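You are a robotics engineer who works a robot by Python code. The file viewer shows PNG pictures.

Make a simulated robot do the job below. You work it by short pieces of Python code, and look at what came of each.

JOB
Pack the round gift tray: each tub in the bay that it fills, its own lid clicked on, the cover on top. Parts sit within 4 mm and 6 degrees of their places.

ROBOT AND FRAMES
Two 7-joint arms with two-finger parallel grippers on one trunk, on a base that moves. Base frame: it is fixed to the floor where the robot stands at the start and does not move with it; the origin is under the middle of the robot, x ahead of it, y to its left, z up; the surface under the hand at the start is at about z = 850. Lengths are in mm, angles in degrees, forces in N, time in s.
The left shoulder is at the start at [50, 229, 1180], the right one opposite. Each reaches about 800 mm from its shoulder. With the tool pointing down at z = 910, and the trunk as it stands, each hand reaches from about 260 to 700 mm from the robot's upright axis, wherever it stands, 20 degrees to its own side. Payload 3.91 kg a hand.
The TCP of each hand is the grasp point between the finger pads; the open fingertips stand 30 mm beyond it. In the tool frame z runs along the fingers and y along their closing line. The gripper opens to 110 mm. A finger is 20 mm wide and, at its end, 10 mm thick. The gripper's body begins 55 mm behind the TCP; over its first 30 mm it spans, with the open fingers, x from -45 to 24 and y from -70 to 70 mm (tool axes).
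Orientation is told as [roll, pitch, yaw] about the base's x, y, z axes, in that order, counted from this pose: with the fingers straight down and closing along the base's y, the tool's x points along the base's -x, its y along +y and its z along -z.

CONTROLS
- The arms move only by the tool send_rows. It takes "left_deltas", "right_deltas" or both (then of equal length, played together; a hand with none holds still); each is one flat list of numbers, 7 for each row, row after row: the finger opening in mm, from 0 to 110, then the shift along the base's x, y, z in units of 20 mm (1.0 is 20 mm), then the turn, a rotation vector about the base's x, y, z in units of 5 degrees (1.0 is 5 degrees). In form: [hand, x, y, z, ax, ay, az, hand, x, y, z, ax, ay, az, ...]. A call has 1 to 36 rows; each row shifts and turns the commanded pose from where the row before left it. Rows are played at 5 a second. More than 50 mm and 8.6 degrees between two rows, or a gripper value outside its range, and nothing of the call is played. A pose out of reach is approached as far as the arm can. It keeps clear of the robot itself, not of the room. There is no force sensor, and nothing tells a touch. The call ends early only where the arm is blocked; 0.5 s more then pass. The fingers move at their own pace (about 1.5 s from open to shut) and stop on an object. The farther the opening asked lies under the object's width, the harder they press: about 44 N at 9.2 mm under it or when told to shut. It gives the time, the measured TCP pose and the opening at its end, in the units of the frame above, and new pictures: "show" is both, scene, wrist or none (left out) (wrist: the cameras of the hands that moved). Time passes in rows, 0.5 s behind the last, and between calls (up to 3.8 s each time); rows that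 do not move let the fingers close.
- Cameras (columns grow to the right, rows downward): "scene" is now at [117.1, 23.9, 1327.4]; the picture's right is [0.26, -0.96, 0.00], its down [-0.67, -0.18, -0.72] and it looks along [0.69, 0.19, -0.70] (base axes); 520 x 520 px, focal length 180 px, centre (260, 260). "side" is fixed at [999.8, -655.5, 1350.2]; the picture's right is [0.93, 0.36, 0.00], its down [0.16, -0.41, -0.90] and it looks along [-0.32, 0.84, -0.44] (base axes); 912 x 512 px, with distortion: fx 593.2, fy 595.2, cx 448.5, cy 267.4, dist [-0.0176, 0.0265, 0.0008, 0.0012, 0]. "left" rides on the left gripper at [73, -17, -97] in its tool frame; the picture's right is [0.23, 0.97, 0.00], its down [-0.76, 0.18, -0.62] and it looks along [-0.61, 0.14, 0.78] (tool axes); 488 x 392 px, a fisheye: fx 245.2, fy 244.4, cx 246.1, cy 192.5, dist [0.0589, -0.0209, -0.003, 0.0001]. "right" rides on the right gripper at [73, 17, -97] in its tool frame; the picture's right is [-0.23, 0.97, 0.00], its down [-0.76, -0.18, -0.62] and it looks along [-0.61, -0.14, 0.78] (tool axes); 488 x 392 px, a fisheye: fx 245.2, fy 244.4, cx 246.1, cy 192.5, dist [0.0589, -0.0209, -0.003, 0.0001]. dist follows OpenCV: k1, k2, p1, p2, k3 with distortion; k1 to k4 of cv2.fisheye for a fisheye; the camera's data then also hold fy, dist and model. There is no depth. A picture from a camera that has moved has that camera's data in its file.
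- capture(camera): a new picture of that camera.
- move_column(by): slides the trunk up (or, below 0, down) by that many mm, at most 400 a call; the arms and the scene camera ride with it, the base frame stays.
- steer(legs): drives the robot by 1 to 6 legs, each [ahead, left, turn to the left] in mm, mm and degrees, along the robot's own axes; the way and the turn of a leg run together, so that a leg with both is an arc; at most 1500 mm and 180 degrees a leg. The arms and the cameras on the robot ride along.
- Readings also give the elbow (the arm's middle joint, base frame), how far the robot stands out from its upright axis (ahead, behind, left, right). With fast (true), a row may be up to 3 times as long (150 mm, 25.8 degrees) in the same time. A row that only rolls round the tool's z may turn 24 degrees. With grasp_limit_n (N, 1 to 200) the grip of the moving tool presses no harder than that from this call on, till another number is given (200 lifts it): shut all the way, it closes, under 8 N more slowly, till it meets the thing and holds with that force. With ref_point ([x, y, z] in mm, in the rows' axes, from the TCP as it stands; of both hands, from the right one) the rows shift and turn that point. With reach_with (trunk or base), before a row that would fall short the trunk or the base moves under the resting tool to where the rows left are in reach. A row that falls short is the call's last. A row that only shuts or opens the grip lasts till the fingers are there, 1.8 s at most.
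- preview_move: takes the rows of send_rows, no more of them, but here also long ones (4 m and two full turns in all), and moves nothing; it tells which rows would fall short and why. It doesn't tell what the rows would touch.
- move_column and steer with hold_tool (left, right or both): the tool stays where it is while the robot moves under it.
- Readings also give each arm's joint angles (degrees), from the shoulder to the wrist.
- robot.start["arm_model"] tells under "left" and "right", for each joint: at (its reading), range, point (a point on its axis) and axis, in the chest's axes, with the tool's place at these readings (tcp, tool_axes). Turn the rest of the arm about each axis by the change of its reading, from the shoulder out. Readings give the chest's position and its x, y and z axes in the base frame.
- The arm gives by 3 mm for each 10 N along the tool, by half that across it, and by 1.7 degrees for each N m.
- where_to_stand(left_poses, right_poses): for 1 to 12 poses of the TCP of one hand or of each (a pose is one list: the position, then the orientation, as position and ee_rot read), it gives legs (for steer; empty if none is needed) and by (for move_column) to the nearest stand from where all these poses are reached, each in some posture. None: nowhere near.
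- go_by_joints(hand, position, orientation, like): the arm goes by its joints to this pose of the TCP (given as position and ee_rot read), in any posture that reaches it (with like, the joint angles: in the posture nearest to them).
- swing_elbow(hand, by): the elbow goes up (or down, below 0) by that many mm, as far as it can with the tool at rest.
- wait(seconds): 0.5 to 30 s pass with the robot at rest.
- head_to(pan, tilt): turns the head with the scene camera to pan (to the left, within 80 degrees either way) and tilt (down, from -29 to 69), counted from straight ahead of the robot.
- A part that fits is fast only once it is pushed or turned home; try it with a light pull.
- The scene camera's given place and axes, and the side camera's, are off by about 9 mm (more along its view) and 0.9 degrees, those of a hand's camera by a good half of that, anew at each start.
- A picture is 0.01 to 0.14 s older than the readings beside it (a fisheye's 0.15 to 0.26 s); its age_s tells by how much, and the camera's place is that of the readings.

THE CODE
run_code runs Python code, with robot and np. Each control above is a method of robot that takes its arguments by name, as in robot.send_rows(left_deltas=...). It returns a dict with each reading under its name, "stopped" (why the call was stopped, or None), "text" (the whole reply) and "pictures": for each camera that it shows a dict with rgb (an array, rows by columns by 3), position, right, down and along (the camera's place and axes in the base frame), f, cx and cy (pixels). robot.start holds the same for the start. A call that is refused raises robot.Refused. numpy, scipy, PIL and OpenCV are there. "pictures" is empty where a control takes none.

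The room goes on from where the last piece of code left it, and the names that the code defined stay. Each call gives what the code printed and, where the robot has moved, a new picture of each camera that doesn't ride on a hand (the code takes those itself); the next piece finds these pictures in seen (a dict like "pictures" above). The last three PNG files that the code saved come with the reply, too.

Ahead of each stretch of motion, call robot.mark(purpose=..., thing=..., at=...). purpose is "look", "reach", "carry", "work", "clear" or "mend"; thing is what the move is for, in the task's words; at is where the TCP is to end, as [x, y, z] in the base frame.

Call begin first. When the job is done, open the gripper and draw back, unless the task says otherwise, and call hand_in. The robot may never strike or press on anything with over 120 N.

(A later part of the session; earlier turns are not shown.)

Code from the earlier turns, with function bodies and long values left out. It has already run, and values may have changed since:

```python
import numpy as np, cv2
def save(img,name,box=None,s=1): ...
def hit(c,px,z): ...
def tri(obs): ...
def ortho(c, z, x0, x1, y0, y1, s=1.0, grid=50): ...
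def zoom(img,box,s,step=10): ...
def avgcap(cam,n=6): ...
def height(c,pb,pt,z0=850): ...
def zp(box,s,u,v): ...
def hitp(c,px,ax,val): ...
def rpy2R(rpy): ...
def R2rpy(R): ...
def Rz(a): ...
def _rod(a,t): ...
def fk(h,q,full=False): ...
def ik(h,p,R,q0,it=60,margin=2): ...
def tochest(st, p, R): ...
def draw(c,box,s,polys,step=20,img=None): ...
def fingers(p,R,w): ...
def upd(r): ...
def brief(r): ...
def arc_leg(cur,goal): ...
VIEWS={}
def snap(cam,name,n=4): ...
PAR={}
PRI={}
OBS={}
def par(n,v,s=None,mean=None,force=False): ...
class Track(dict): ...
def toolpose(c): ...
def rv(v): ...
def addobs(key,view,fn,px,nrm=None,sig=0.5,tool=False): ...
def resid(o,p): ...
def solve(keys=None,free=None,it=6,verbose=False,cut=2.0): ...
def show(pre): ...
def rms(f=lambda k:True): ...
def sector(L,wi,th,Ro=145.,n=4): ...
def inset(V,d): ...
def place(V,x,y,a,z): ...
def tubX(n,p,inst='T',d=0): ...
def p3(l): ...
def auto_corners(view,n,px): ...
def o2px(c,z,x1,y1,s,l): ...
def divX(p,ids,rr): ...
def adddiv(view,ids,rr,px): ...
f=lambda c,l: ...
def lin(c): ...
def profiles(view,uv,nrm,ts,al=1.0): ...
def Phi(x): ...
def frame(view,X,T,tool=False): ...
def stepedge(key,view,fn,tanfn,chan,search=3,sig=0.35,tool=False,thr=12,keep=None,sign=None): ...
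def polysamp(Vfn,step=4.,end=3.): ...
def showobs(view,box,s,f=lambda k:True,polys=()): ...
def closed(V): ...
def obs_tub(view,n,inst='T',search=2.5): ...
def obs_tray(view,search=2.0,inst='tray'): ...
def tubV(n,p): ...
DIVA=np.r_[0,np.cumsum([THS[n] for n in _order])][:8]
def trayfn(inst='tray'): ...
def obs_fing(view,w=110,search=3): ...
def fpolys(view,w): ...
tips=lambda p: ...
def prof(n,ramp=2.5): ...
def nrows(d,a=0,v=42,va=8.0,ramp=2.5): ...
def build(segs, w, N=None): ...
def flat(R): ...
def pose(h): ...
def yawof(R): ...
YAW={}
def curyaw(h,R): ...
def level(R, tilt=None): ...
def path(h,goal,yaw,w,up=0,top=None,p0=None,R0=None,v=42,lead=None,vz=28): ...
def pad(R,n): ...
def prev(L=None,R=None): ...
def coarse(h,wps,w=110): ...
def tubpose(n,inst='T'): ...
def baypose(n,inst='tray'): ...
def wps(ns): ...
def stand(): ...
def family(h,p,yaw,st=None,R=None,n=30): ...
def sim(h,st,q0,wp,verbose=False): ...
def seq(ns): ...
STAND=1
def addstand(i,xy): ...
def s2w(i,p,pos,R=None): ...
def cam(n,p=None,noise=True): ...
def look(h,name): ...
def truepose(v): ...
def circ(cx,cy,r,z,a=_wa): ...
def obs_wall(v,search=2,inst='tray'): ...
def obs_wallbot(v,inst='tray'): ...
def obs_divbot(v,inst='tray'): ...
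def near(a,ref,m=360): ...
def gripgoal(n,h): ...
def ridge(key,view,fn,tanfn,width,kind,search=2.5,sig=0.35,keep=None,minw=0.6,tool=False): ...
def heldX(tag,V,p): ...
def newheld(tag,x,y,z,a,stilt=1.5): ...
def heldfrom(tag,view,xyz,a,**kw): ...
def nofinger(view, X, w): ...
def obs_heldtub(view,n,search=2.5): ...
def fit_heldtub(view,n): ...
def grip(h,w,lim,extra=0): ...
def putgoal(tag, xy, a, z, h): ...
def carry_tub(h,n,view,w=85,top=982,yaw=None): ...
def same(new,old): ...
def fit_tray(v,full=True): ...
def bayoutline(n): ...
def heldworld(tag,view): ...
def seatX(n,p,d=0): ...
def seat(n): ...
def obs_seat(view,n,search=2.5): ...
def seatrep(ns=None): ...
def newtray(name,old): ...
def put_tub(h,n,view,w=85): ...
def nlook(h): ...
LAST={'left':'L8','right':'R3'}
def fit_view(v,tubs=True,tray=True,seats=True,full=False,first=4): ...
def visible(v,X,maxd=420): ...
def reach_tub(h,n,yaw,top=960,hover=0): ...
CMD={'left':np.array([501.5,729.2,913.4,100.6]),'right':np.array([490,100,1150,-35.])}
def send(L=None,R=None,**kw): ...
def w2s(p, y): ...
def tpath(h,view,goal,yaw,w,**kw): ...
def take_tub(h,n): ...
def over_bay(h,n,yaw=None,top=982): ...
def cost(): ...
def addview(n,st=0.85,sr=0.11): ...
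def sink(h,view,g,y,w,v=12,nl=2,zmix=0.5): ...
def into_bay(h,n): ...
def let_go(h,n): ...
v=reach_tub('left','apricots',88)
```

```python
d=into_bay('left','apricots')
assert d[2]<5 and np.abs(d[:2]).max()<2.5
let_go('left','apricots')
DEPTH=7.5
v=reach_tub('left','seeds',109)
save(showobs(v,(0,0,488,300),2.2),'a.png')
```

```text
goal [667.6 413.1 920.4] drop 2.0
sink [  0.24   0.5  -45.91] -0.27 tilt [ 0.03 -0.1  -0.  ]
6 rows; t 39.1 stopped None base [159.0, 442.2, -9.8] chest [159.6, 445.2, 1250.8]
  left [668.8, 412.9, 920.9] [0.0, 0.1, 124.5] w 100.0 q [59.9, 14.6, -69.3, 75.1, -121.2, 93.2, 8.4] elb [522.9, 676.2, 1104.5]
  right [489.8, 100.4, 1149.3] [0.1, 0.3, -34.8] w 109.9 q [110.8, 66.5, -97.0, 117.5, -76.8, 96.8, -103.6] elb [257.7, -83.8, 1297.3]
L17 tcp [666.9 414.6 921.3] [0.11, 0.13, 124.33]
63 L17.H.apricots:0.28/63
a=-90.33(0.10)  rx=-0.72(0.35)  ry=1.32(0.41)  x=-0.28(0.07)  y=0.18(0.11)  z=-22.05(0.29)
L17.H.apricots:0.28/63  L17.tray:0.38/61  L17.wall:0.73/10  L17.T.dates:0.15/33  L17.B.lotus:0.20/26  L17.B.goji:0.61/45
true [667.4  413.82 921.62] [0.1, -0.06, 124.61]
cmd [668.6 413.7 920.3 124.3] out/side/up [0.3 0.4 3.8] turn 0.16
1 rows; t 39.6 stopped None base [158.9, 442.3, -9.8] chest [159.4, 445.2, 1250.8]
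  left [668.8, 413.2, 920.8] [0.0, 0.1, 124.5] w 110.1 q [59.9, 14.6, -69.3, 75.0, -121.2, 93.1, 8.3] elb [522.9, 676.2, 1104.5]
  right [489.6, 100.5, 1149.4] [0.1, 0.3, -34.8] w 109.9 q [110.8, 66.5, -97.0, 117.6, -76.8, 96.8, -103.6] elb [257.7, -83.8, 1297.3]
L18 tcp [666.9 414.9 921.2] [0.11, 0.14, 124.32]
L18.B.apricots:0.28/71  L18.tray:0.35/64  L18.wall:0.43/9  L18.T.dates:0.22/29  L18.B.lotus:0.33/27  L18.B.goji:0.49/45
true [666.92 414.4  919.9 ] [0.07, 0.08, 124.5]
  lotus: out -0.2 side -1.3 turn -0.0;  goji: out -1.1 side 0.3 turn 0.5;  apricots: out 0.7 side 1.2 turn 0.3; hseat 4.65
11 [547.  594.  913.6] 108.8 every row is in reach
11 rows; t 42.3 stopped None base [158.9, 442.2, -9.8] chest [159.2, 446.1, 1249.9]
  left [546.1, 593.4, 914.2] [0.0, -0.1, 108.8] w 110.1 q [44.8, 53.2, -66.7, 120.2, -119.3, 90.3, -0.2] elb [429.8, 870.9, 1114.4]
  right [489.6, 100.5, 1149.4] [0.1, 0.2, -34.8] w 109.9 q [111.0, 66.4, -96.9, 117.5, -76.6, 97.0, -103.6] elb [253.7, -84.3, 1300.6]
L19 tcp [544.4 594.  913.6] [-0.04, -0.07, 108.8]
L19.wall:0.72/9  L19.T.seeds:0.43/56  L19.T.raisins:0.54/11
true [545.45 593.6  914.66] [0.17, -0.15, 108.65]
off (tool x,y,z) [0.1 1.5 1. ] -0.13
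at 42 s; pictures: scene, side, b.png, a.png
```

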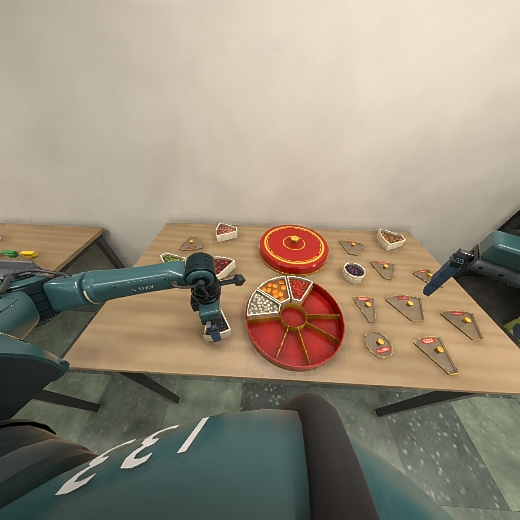

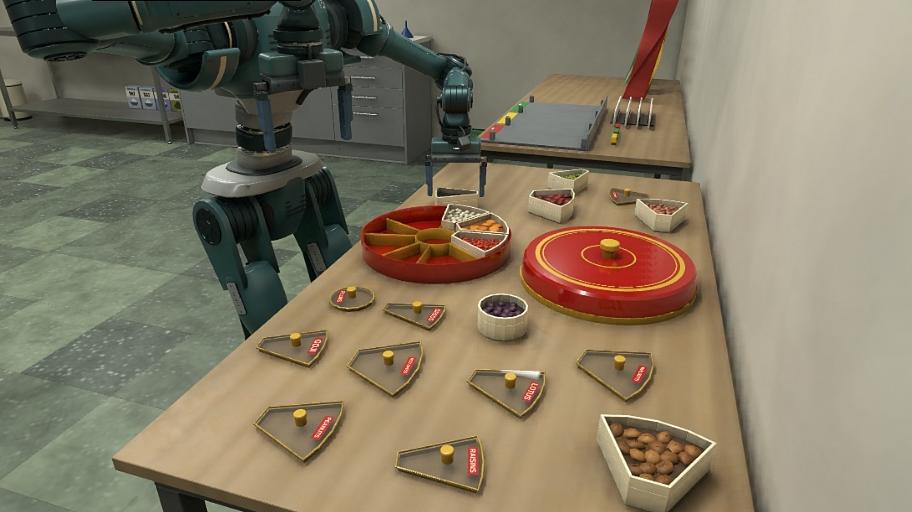

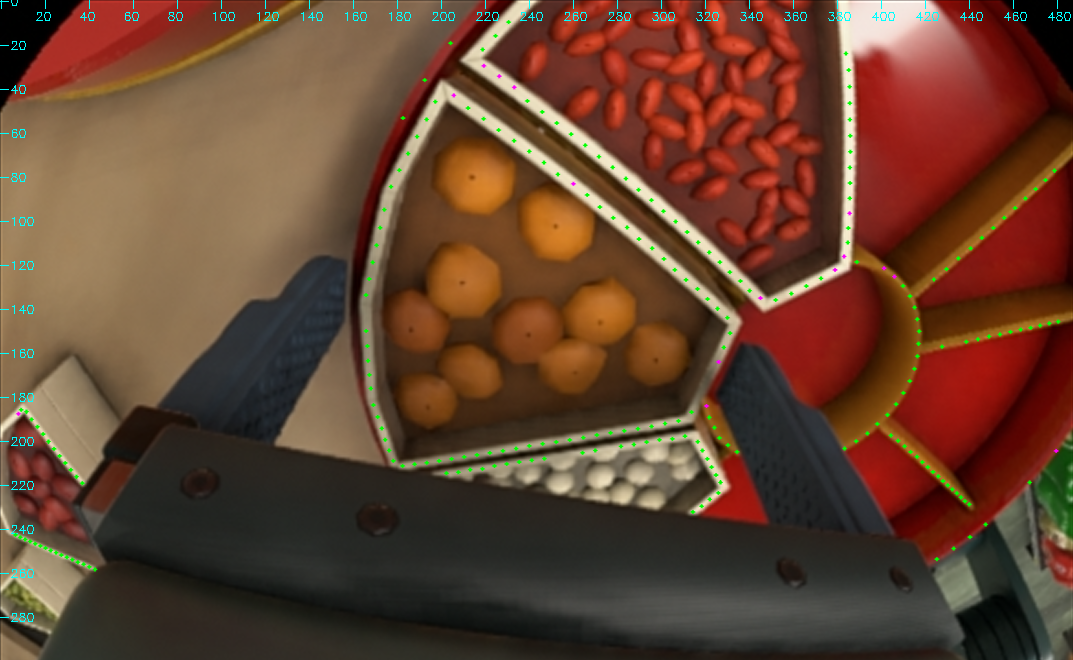

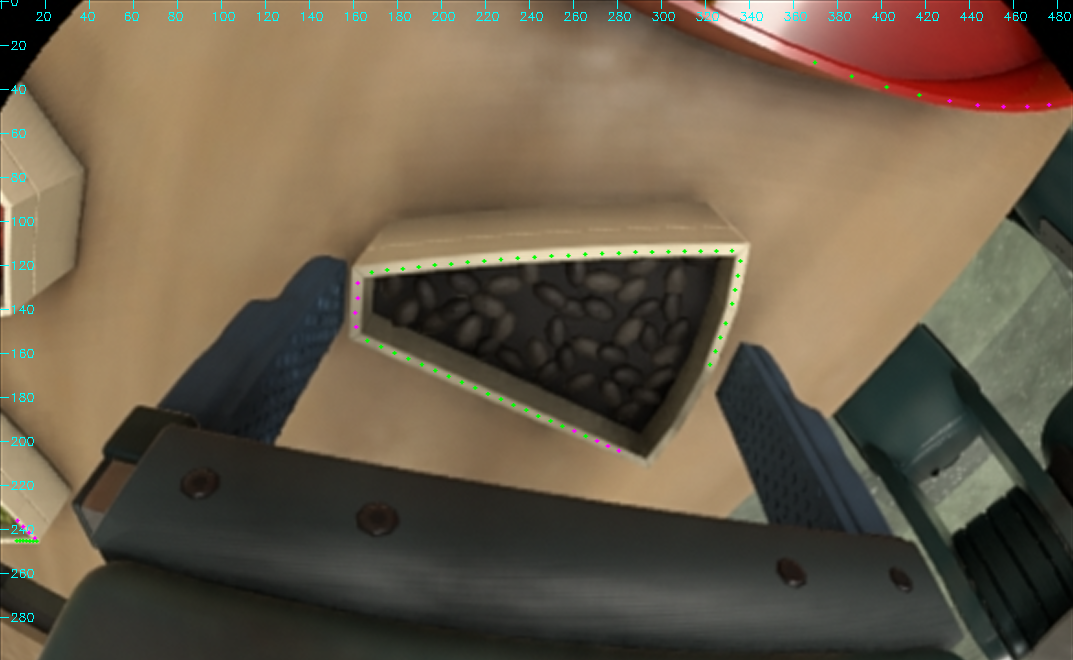

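```python
take_tub('left','seeds'); over_bay('left','seeds')
```

```text
1 rows; t 43.3 stopped None base [158.9, 442.2, -9.8] chest [159.3, 446.2, 1249.9]
  left [546.6, 593.9, 914.1] [0.0, -0.1, 108.7] w 99.8 q [44.8, 53.3, -66.7, 120.1, -119.3, 90.2, -0.3] elb [430.3, 871.4, 1110.7]
  right [489.6, 100.5, 1149.4] [0.1, 0.3, -34.8] w 109.9 q [111.0, 66.4, -96.9, 117.5, -76.6, 97.0, -103.6] elb [253.7, -84.3, 1300.6]
L20 tcp [544.9 594.4 913.4] [-0.08, -0.04, 108.8]
52 L20.H.seeds:0.15/52
a=90.88(0.34)  rx=1.34(0.68)  ry=2.91(0.37)  x=-0.52(0.11)  y=-0.67(0.22)  z=-22.83(0.19)
15 [570.  266.  966.8] 168.2 every row is in reach
15 rows; t 46.7 stopped None base [158.9, 442.3, -9.8] chest [159.3, 446.3, 1249.5]
  left [569.5, 265.9, 965.7] [0.0, 0.0, 168.0] w 99.8 q [65.7, -6.7, -75.8, 71.3, -118.5, 97.2, 70.9] elb [516.6, 559.8, 1128.4]
  right [489.7, 100.6, 1149.4] [0.1, 0.3, -34.8] w 109.9 q [111.0, 66.4, -96.9, 117.4, -76.6, 97.0, -103.6] elb [253.7, -84.3, 1300.6]
L21 tcp [568.8 267.  966.8] [-0.16, 0.01, 168.02]
44 L21.H.seeds:0.25/44
a=90.22(0.48)  rx=-0.37(1.02)  ry=0.64(0.99)  x=-0.15(0.16)  y=0.51(0.61)  z=-23.62(0.45)
L21.H.seeds:0.29/44  L21.tray:0.57/60  L21.wall:0.66/11  L21.B.lotus:0.24/54  L21.B.goji:0.21/17  L21.B.apricots:0.14/35
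true [567.93 266.46 966.7 ] [0.05, 0.17, 168.11]
  lotus: out -0.9 side -1.3 turn -0.0;  goji: out -1.6 side 0.2 turn 0.5;  apricots: out -0.1 side 1.1 turn 0.3; hseat 4.69
cmd [570.  266.  966.8 168.2] held at [array([568.6, 267. , 943.8]), np.float64(259.1)] bay [array([570.7, 266.2]), np.float64(259.1)]
at 47 s; pictures: scene, side, a.png
```

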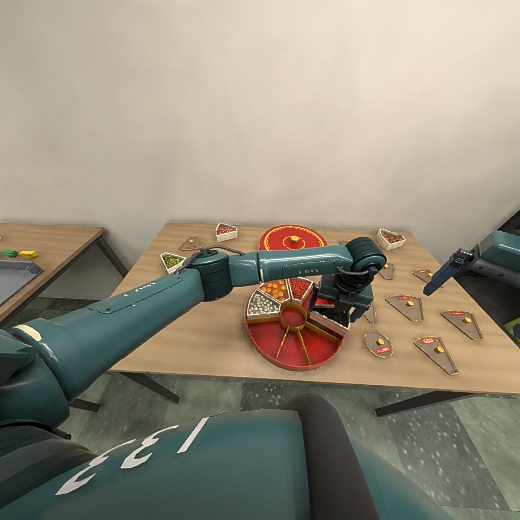

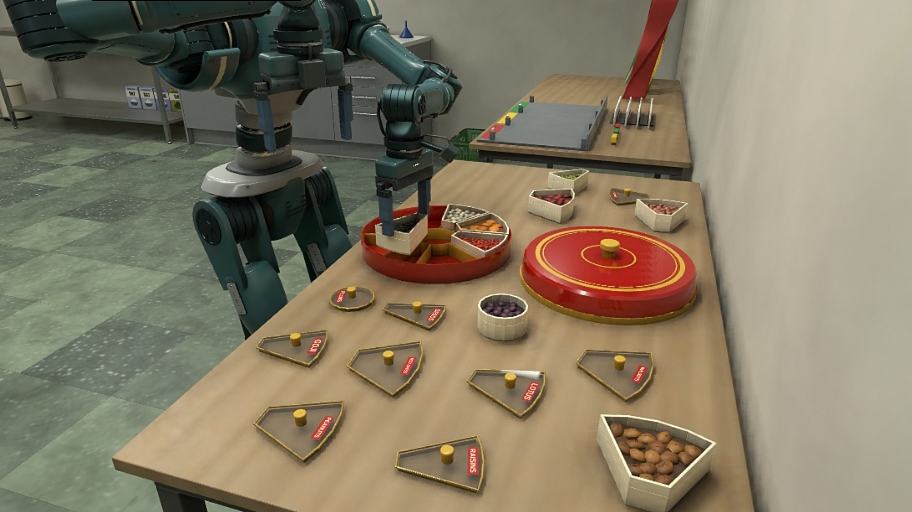

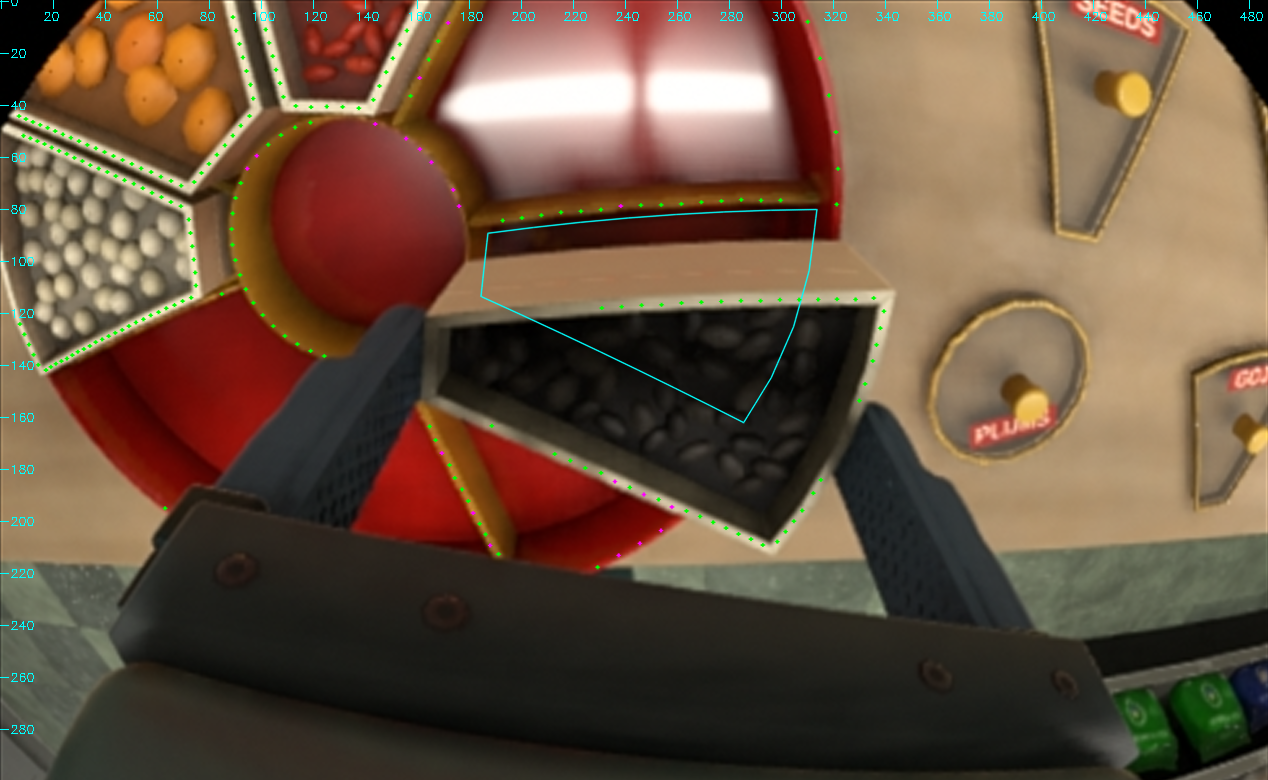

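```python
def hpoly(tag,view,V,dz=0):
    t,R=truepose(view); X=heldX(tag,V,PAR); X=X@R.T+t; X[:,2]+=dz; return closed(X)
def traypolys(inst='tray'):
    o=[]; z=PAR['zt']+PAR['hdiv']; c=np.array([PAR[inst+'.x'],PAR[inst+'.y']])
    for a in np.radians(DIVA+PAR[inst+'.a']): o.append(np.array([[*(c+r*np.array([np.cos(a),np.sin(a)])),z] for r in(43,147)]))
    o.append(closed(circ(*c,PAR['tray.rhub'],z))); o.append(closed(circ(*c,PAR['tray.rwall'],PAR['zt']+PAR['hwall'])))
    return [(q,(0,255,255)) for q in o]
def bright(v,g=0.7):
    return (255*(VIEWS[v]['rgb']/255.)**g).astype(np.uint8)
save(draw(cam('L21'),(60,0,360,230),5,traypolys()+[(hpoly('Tseeds','L21',tubV('seeds',PAR)),(0,255,0))],img=bright('L21')),'a.png')
save(draw(cam('L20'),(140,80,360,230),6,[(hpoly('Tseeds','L20',tubV('seeds',PAR)),(0,255,0))],img=bright('L20')),'b.png')
```

```text
at 47 s; pictures: a.png, b.png
```

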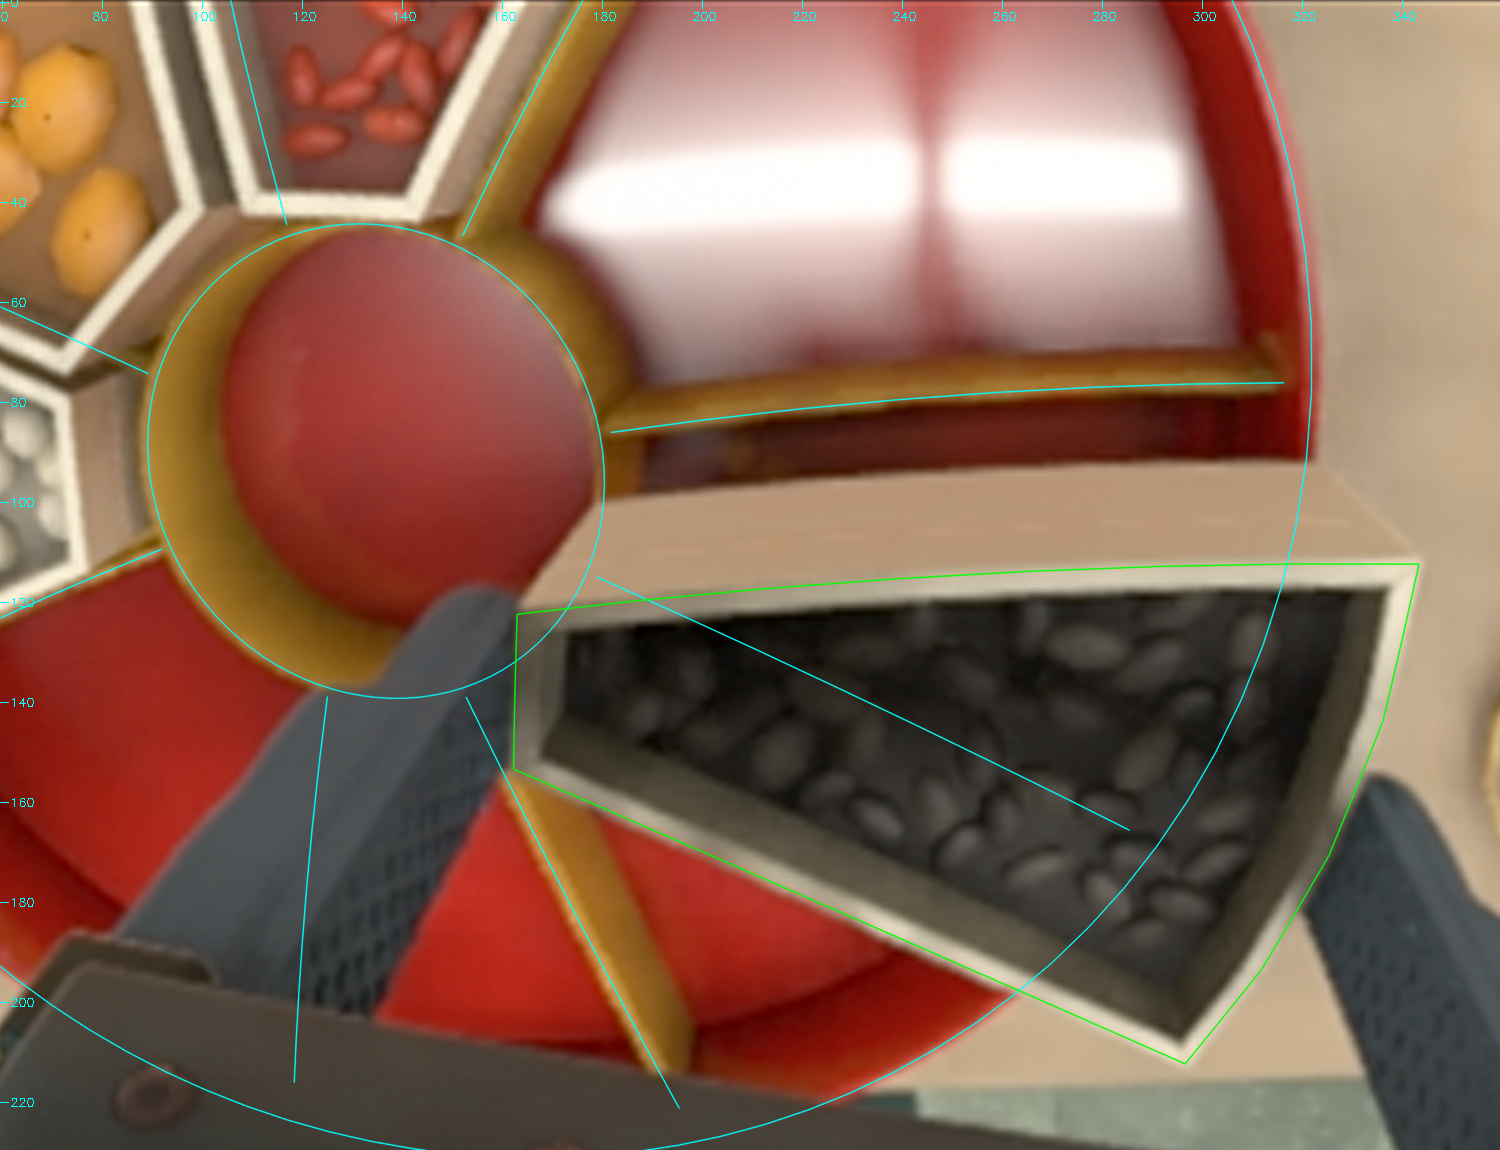

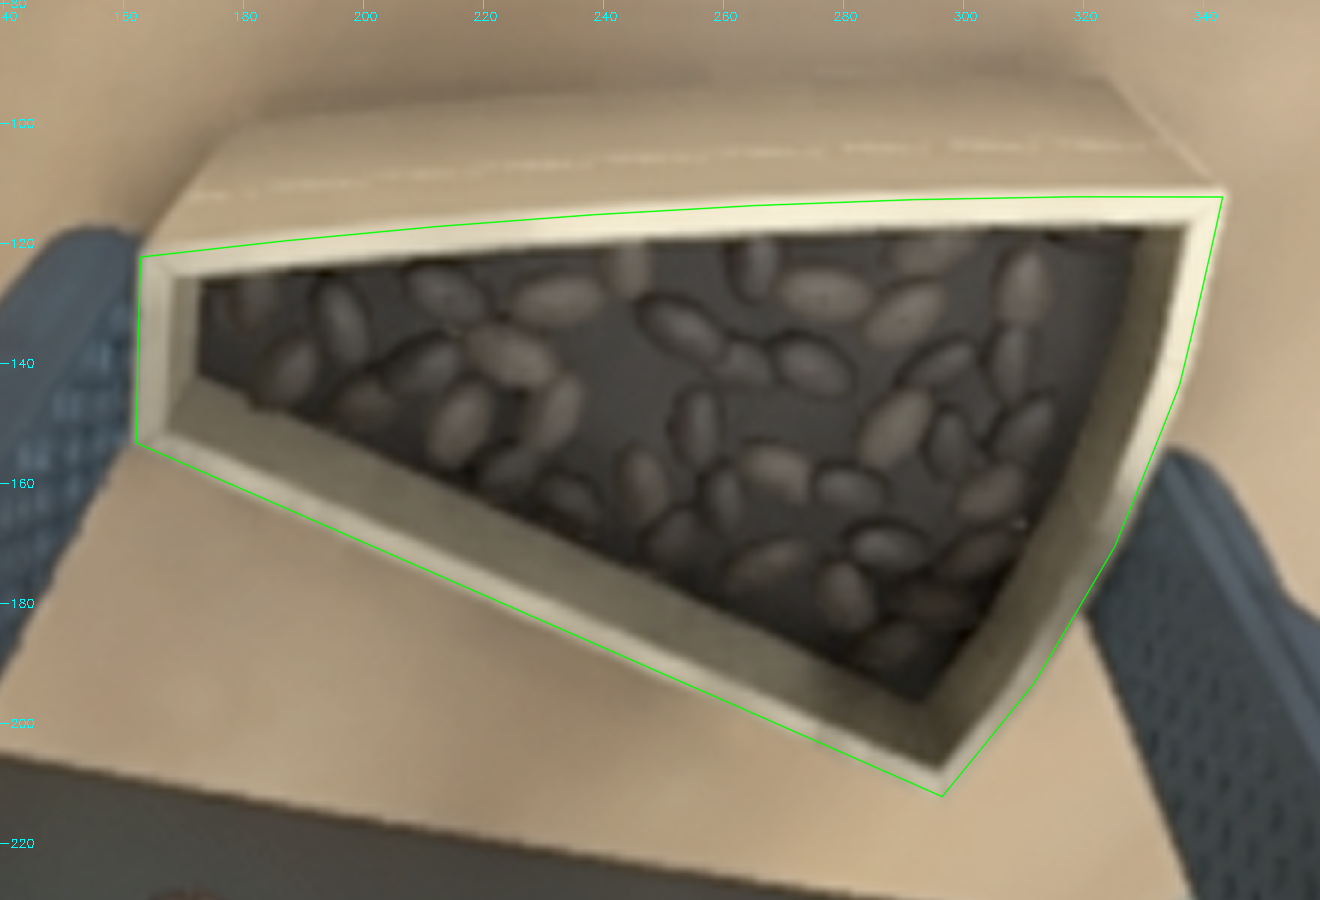

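```python
TW=3.0
PRI['S.ri']=(45.3,0.5); PRI['S.Ro']=(145.2,0.5)
def remeasure():
    for k in list(OBS):
        p=k.split('.')
        if len(p)==3 and p[1]=='T' and p[0]!='pt': obs_tub(p[0],p[2],search=2)
        if len(p)==3 and p[1]=='B' and p[2]!='plums': obs_seat(p[0],p[2],2)
for k in [k for k in OBS if '.H.' in k and not k.startswith('L21')]: del OBS[k]
solve(it=2); remeasure(); solve(it=3); fit_heldtub('L21','seeds')
for q in('m.left.','tray.','zt','h','S.'): show(q)
d=into_bay('left','seeds')
```

```text
41 L21.H.seeds:0.14/41
a=90.19(0.49)  rx=-0.15(1.04)  ry=0.52(1.00)  x=-0.58(0.17)  y=0.29(0.61)  z=-23.04(0.45)
f=-0.46(0.05)  rx=-0.16(0.03)  ry=-0.40(0.04)  rz=-0.23(0.03)  tx=-1.99(0.10)  ty=6.27(0.28)  tz=0.07(0.52)
a=9.09(0.04)  rhub=41.20(0.05)  rout=149.59(0.23)  rwall=148.44(0.14)  x=588.72(0.22)  y=359.82(0.23)
zt=850.54(0.69)
div=28.20(0.33)  floor=3.25(0.38)  knob=22.00(0.00)  lid=8.00(0.00)  seat=4.57(0.12)  tub=40.72(0.35)  wall=38.34(0.33)
Ro=145.68(0.23)  g=3.02(0.08)  ri=45.78(0.22)
goal [570.1 266.2 920.4] drop 1.5
sink [  2.2   -0.1  -46.38] 0.76 tilt [0.07 0.1  0.  ]
6 rows; t 48.2 stopped None base [159.0, 442.3, -9.8] chest [159.2, 446.3, 1249.5]
  left [571.3, 266.3, 919.5] [0.0, 0.1, 168.6] w 99.8 q [62.3, -7.1, -78.8, 66.9, -120.9, 91.7, 69.1] elb [503.1, 557.1, 1110.1]
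  right [489.5, 100.6, 1149.5] [0.1, 0.2, -34.8] w 109.9 q [111.0, 66.4, -96.9, 117.4, -76.6, 97.0, -103.6] elb [253.7, -84.3, 1300.6]
L22 tcp [569.9 266.3 920.4] [0.03, -0.0, 168.57]
38 L22.H.seeds:0.09/38
a=90.13(0.49)  rx=-0.15(1.04)  ry=0.32(1.00)  x=-0.60(0.17)  y=0.26(0.61)  z=-23.00(0.44)
L22.H.seeds:0.09/38  L22.tray:0.46/36  L22.wall:0.56/8  L22.B.lotus:0.22/26  L22.B.goji:0.17/18  L22.B.apricots:0.12/22
true [571.04 266.39 921.28] [0.16, 0.11, 168.62]
cmd [572.2 265.9 920.4 168.7] out/side/up [-0.3  1.   2.5] turn -0.35
at 48 s; pictures: scene, side, a.png
```

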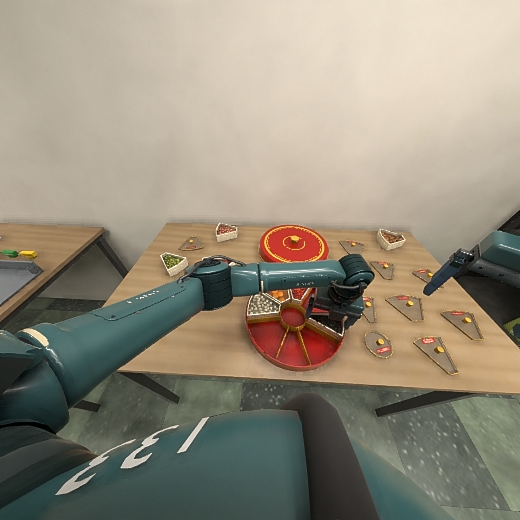

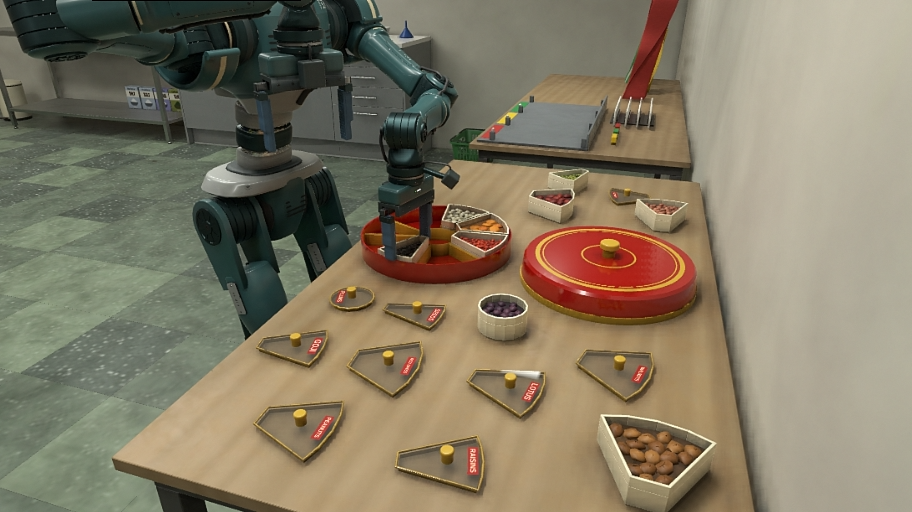

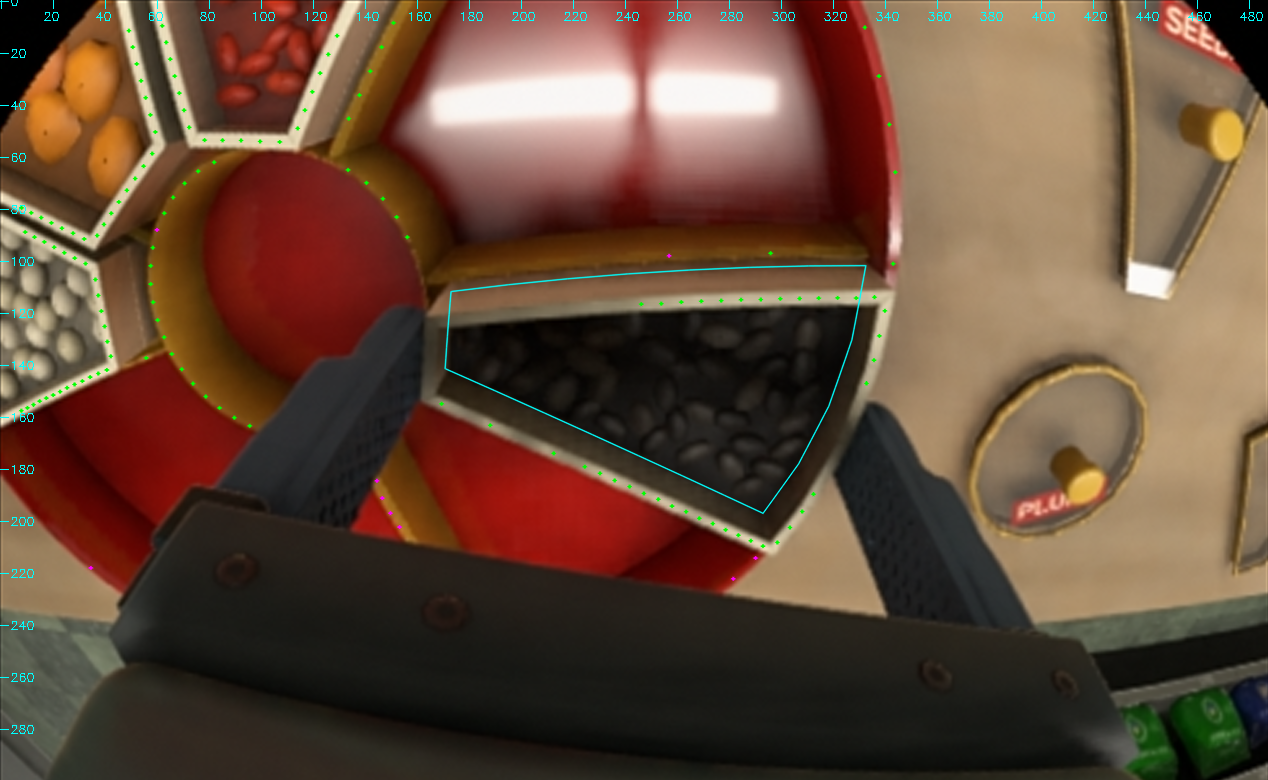

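```python
let_go('left','seeds')
v=reach_tub('left','dates',90)
save(showobs(v,(0,0,488,300),2.2),'a.png')
```

```text
1 rows; t 49.2 stopped None base [158.9, 442.2, -9.8] chest [159.2, 446.2, 1249.5]
  left [571.3, 266.3, 919.5] [0.0, 0.1, 168.6] w 110.1 q [62.3, -7.1, -78.7, 67.0, -120.9, 91.7, 69.1] elb [503.1, 557.1, 1110.1]
  right [489.6, 100.5, 1149.4] [0.1, 0.3, -34.8] w 109.9 q [111.0, 66.4, -96.9, 117.4, -76.6, 97.0, -103.6] elb [253.7, -84.3, 1300.6]
L23 tcp [569.9 266.3 920.5] [0.07, -0.0, 168.58]
L23.B.seeds:0.12/44  L23.tray:0.61/39  L23.wall:0.46/7  L23.B.lotus:0.19/25  L23.B.goji:0.13/18  L23.B.apricots:0.09/21
true [570.71 266.41 919.7 ] [0.37, 0.07, 168.57]
  lotus: out -1.3 side -1.1 turn 0.0;  goji: out -1.8 side -0.1 turn 0.4;  apricots: out -0.5 side 1.0 turn 0.2;  seeds: out -0.4 side 0.7 turn -0.5; hseat 4.59
16 [761.5 651.7 913.9] 90.4 every row is in reach
16 rows; t 52.9 stopped None base [158.9, 442.2, -9.8] chest [158.2, 445.1, 1249.9]
  left [760.5, 652.5, 913.7] [0.2, -0.2, 90.4] w 110.1 q [66.9, 39.8, -76.7, 65.5, -105.4, 81.3, -55.0] elb [504.2, 804.7, 1156.2]
  right [489.6, 100.4, 1149.4] [0.2, 0.3, -34.8] w 109.9 q [111.0, 66.4, -96.9, 117.4, -76.6, 97.0, -103.6] elb [253.7, -84.3, 1300.6]
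L24 tcp [760.3 652.2 913.6] [0.13, -0.17, 90.32]
L24.T.dates:0.22/74
true [759.78 652.49 914.24] [0.15, -0.29, 90.31]
off (tool x,y,z) [0.8 1.7 0.4] -0.11
at 53 s; pictures: scene, side, b.png, a.png
```

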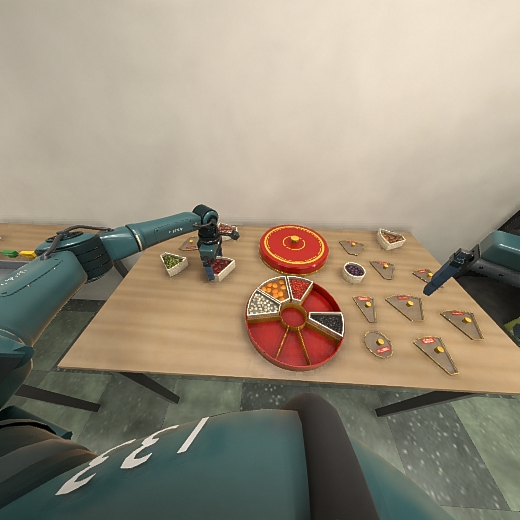

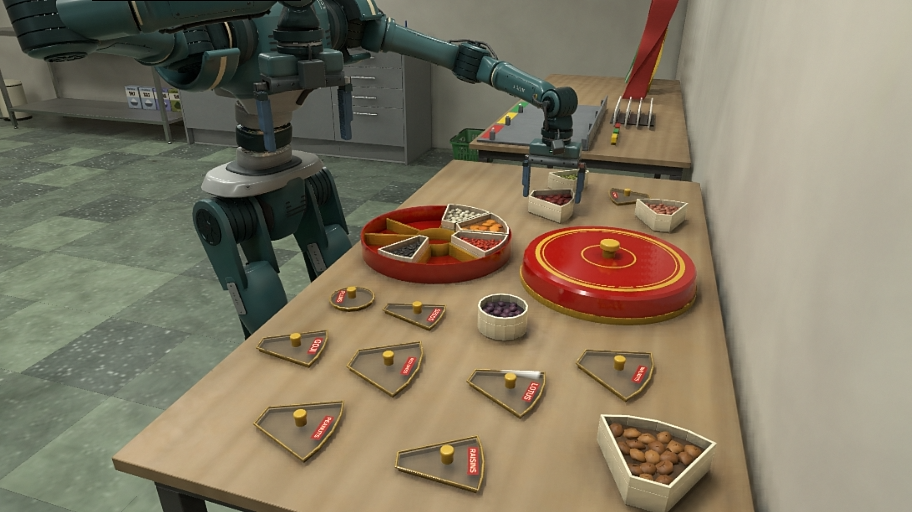

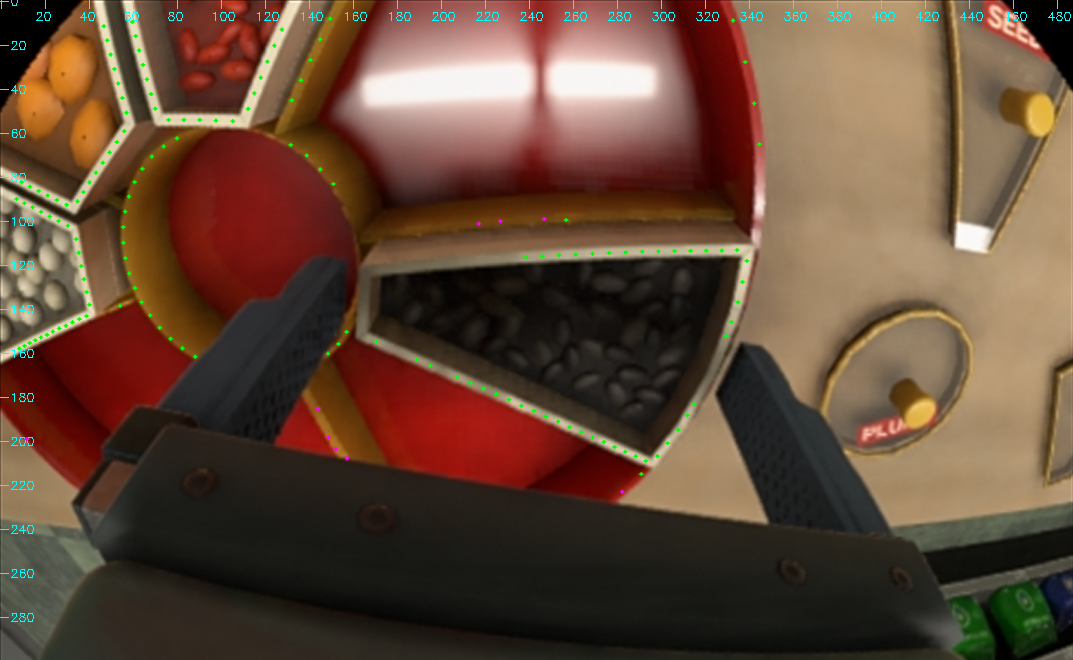

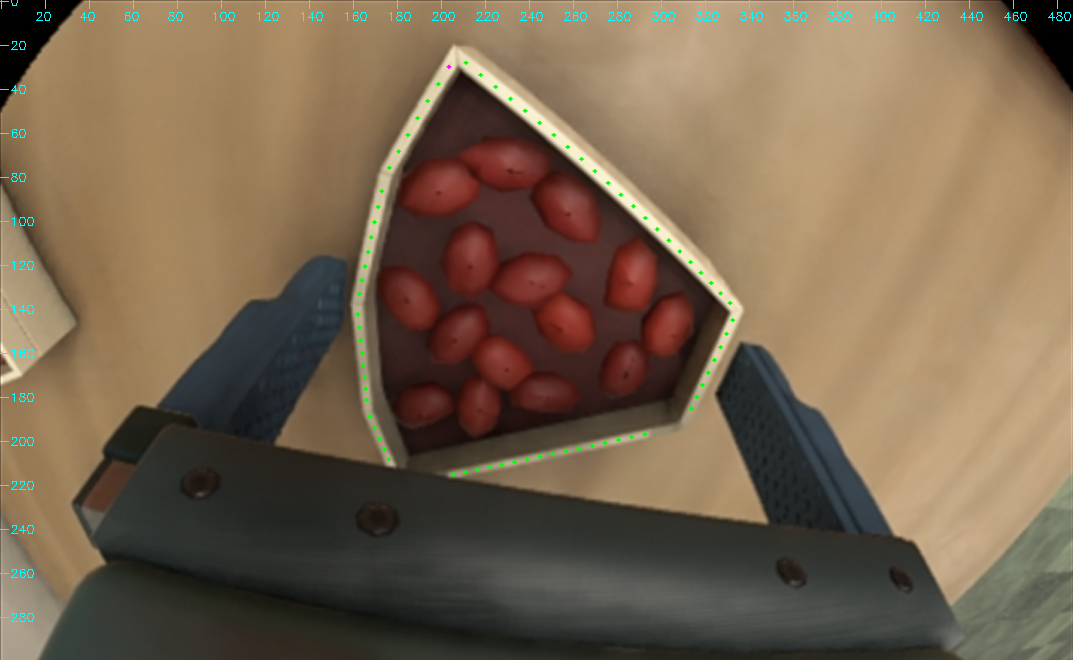

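```python
take_tub('left','dates'); over_bay('left','dates')
```

```text
1 rows; t 53.8 stopped None base [158.9, 442.2, -9.8] chest [158.2, 445.1, 1249.9]
  left [759.9, 653.0, 913.6] [0.1, -0.2, 90.4] w 100.0 q [66.9, 39.8, -76.7, 65.6, -105.4, 81.4, -54.9] elb [504.2, 804.7, 1156.2]
  right [489.5, 100.5, 1149.4] [0.1, 0.3, -34.8] w 109.9 q [111.0, 66.4, -96.9, 117.4, -76.6, 97.0, -103.6] elb [253.7, -84.3, 1300.6]
L25 tcp [759.3 652.4 913.4] [0.11, -0.16, 90.4]
66 L25.H.dates:0.14/66
a=-89.96(0.08)  rx=-0.86(0.39)  ry=1.27(0.35)  x=-0.86(0.06)  y=0.17(0.11)  z=-21.86(0.24)
23 [525.4 431.8 966.2] 220.7 every row is in reach
23 rows; t 58.8 stopped None base [158.9, 442.2, -9.8] chest [159.8, 445.7, 1250.3]
  left [525.4, 431.9, 965.5] [-0.1, -0.2, -139.5] w 99.9 q [61.8, 24.8, -77.7, 112.0, -113.6, 99.1, 132.7] elb [520.0, 727.7, 1119.9]
  right [489.7, 100.4, 1149.4] [0.1, 0.3, -34.8] w 109.9 q [111.0, 66.5, -96.9, 117.5, -76.6, 97.0, -103.6] elb [253.7, -84.3, 1300.6]
L26 tcp [523.8 432.4 964.8] [-0.23, -0.18, -139.64]
53 L26.H.dates:0.16/53
a=-89.96(0.10)  rx=-0.75(0.52)  ry=0.93(0.72)  x=-0.76(0.09)  y=-0.01(0.20)  z=-21.93(0.50)
L26.H.dates:0.20/53  L26.tray:0.32/28  L26.wall:0.19/14  L26.B.lotus:0.14/35  L26.B.goji:0.12/59  L26.B.apricots:0.06/55  L26.B.seeds:0.11/27
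true [524.44 431.29 966.36] [-0.25, -0.43, -139.59]
  lotus: out -1.2 side -1.1 turn 0.0;  goji: out -1.6 side -0.1 turn 0.4;  apricots: out -0.4 side 1.0 turn 0.2;  seeds: out -0.3 side 1.0 turn -0.4; hseat 4.62
cmd [525.4 431.8 966.2 220.7] held at [array([524.9, 431.6, 944.5]), np.float64(-229.6)] bay [array([526.2, 432.2]), np.float64(130.7)]
at 59 s; pictures: scene, side, a.png
```

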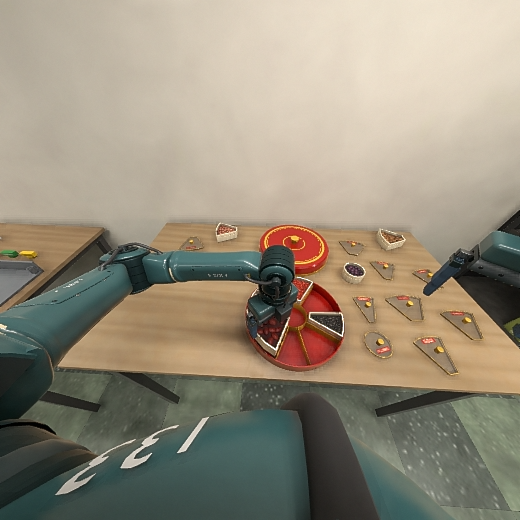

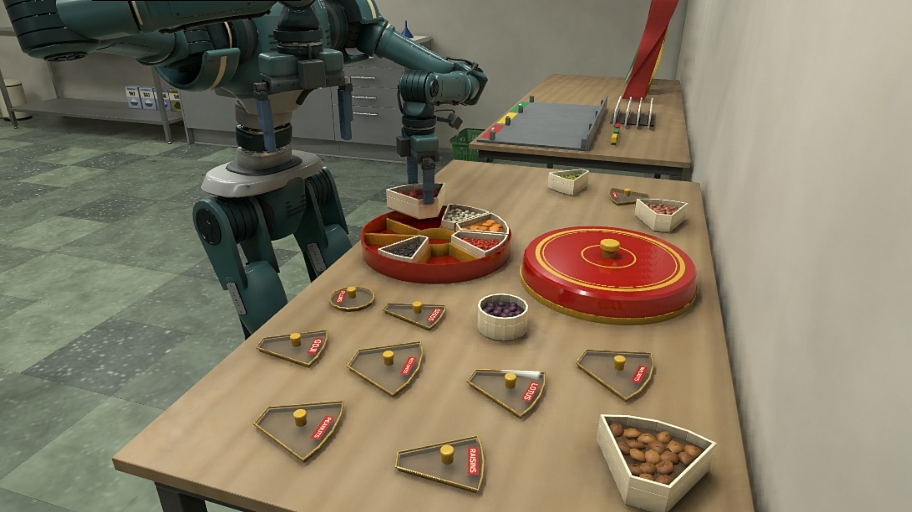

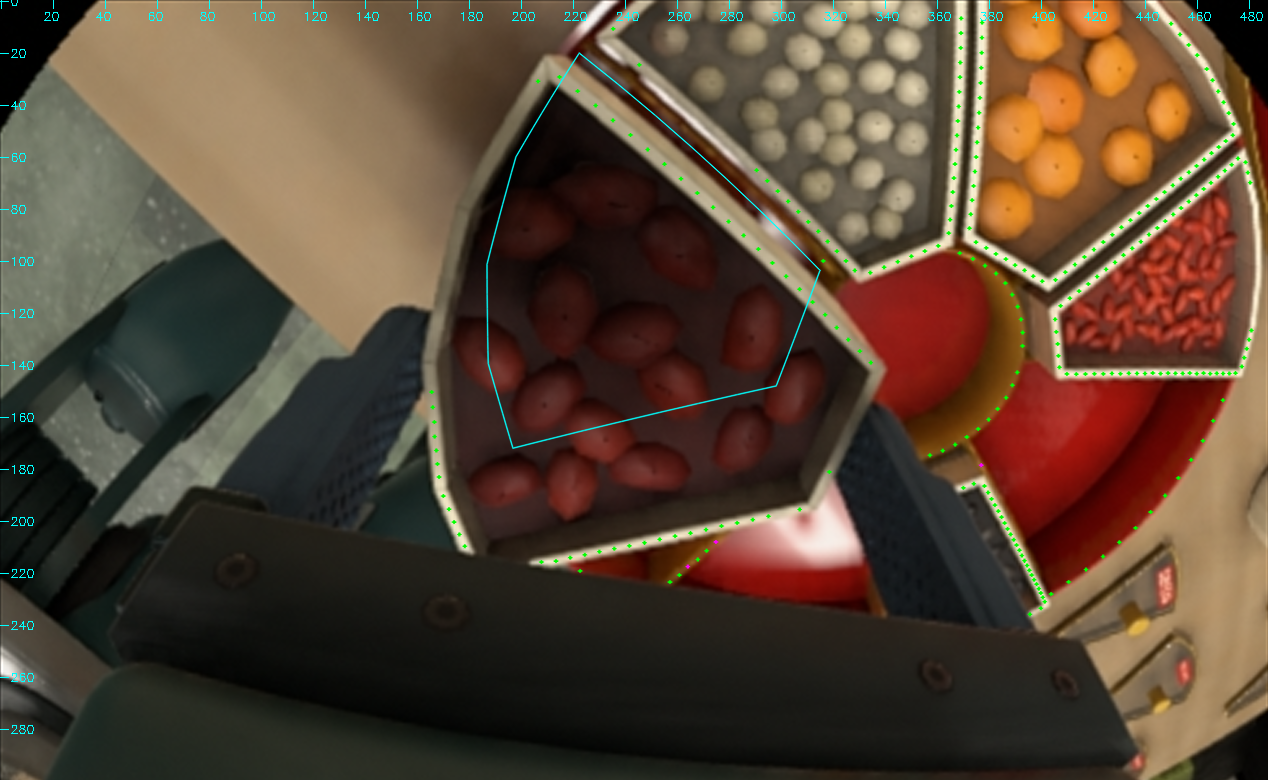

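```python
src=open('lib5.py').read().replace("(v[:,1]>np.maximum(v[:,0],v[:,2])+8)&(v[:,1]>130)","(v[:,1]>np.maximum(v[:,0],v[:,2])+6)&(v[:,1]>70)")
open('lib5.py','w').write(src); exec(src)
fit_heldtub('L26','dates')
d=into_bay('left','dates')
assert d[2]<5 and np.abs(d[:2]).max()<2.5
let_go('left','dates')
v=reach_tub('left','raisins',149)
save(showobs(v,(0,0,488,300),2.2),'a.png')
```

```text
67 L26.H.dates:0.16/67
a=-89.99(0.08)  rx=-0.91(0.34)  ry=1.28(0.34)  x=-0.76(0.06)  y=0.08(0.10)  z=-21.66(0.23)
goal [525.5 431.8 920.4] drop 2.9
sink [  1.09   0.52 -45.86] 0.32 tilt [ 0.09 -0.49  0.  ]
6 rows; t 60.3 stopped None base [158.9, 442.2, -9.8] chest [159.8, 445.7, 1250.2]
  left [526.4, 432.1, 920.8] [0.0, 0.3, -139.1] w 99.9 q [58.0, 24.9, -81.1, 108.8, -119.2, 94.2, 131.2] elb [507.4, 731.8, 1099.1]
  right [489.7, 100.5, 1149.4] [0.1, 0.3, -34.8] w 109.9 q [111.0, 66.4, -96.9, 117.5, -76.6, 97.0, -103.6] elb [253.7, -84.3, 1300.6]
L27 tcp [525.3 432.9 920.9] [0.03, 0.27, -139.14]
76 L27.H.dates:0.16/76
a=-89.94(0.08)  rx=-0.46(0.34)  ry=0.98(0.34)  x=-0.83(0.06)  y=-0.03(0.10)  z=-21.84(0.23)
L27.H.dates:0.16/76  L27.tray:0.36/24  L27.wall:0.64/7  L27.B.lotus:0.18/38  L27.B.goji:0.12/32  L27.B.apricots:0.08/35  L27.B.seeds:0.47/15
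true [525.63 431.97 921.47] [0.05, 0.12, -139.18]
cmd [526.5 432.4 920.3 220.9] out/side/up [ 0.2 -0.3  3.8] turn 0.14
1 rows; t 60.9 stopped None base [158.9, 442.2, -9.8] chest [159.7, 445.7, 1250.3]
  left [526.5, 432.0, 920.9] [0.1, 0.3, -139.1] w 110.0 q [58.0, 24.9, -81.1, 108.8, -119.2, 94.2, 131.2] elb [507.4, 731.8, 1099.1]
  right [489.6, 100.5, 1149.4] [0.1, 0.3, -34.8] w 109.9 q [111.0, 66.4, -96.9, 117.5, -76.6, 97.0, -103.6] elb [253.7, -84.3, 1300.6]
L28 tcp [525.3 432.8 920.9] [0.05, 0.26, -139.14]
L28.B.dates:0.22/79  L28.tray:0.33/22  L28.wall:0.62/4  L28.B.lotus:0.17/39  L28.B.goji:0.12/31  L28.B.apricots:0.08/34  L28.B.seeds:0.41/12
true [525.66 432.1  919.74] [-0.01, 0.07, -139.22]
  lotus: out -1.0 side -1.1 turn 0.0;  goji: out -1.4 side -0.1 turn 0.4;  apricots: out -0.2 side 1.0 turn 0.2;  seeds: out -0.2 side 1.1 turn -0.4;  dates: out 0.5 side -0.6 turn 0.1; hseat 4.62
18 [774.7 841.5 913.6] 149.2 every row is in reach
18 rows; t 64.9 stopped None base [158.9, 442.2, -9.8] chest [158.9, 445.7, 1248.2]
  left [775.4, 840.0, 913.2] [0.0, 0.1, 149.2] w 110.0 q [66.4, 49.8, -73.9, 46.8, -99.4, 78.0, -25.2] elb [481.9, 849.1, 1167.9]
  right [489.6, 100.5, 1149.4] [0.1, 0.3, -34.8] w 109.9 q [111.0, 66.4, -96.9, 117.4, -76.5, 97.1, -103.6] elb [253.7, -84.3, 1300.6]
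L29 tcp [773.8 841.8 910.6] [0.02, 0.18, 149.24]
L29.T.raisins:0.14/63
true [774.2  841.85 914.5 ] [0.06, 0.01, 149.27]
off (tool x,y,z) [ 0.7 -0.   0.9] 0.07
at 65 s; pictures: scene, side, b.png, a.png
```

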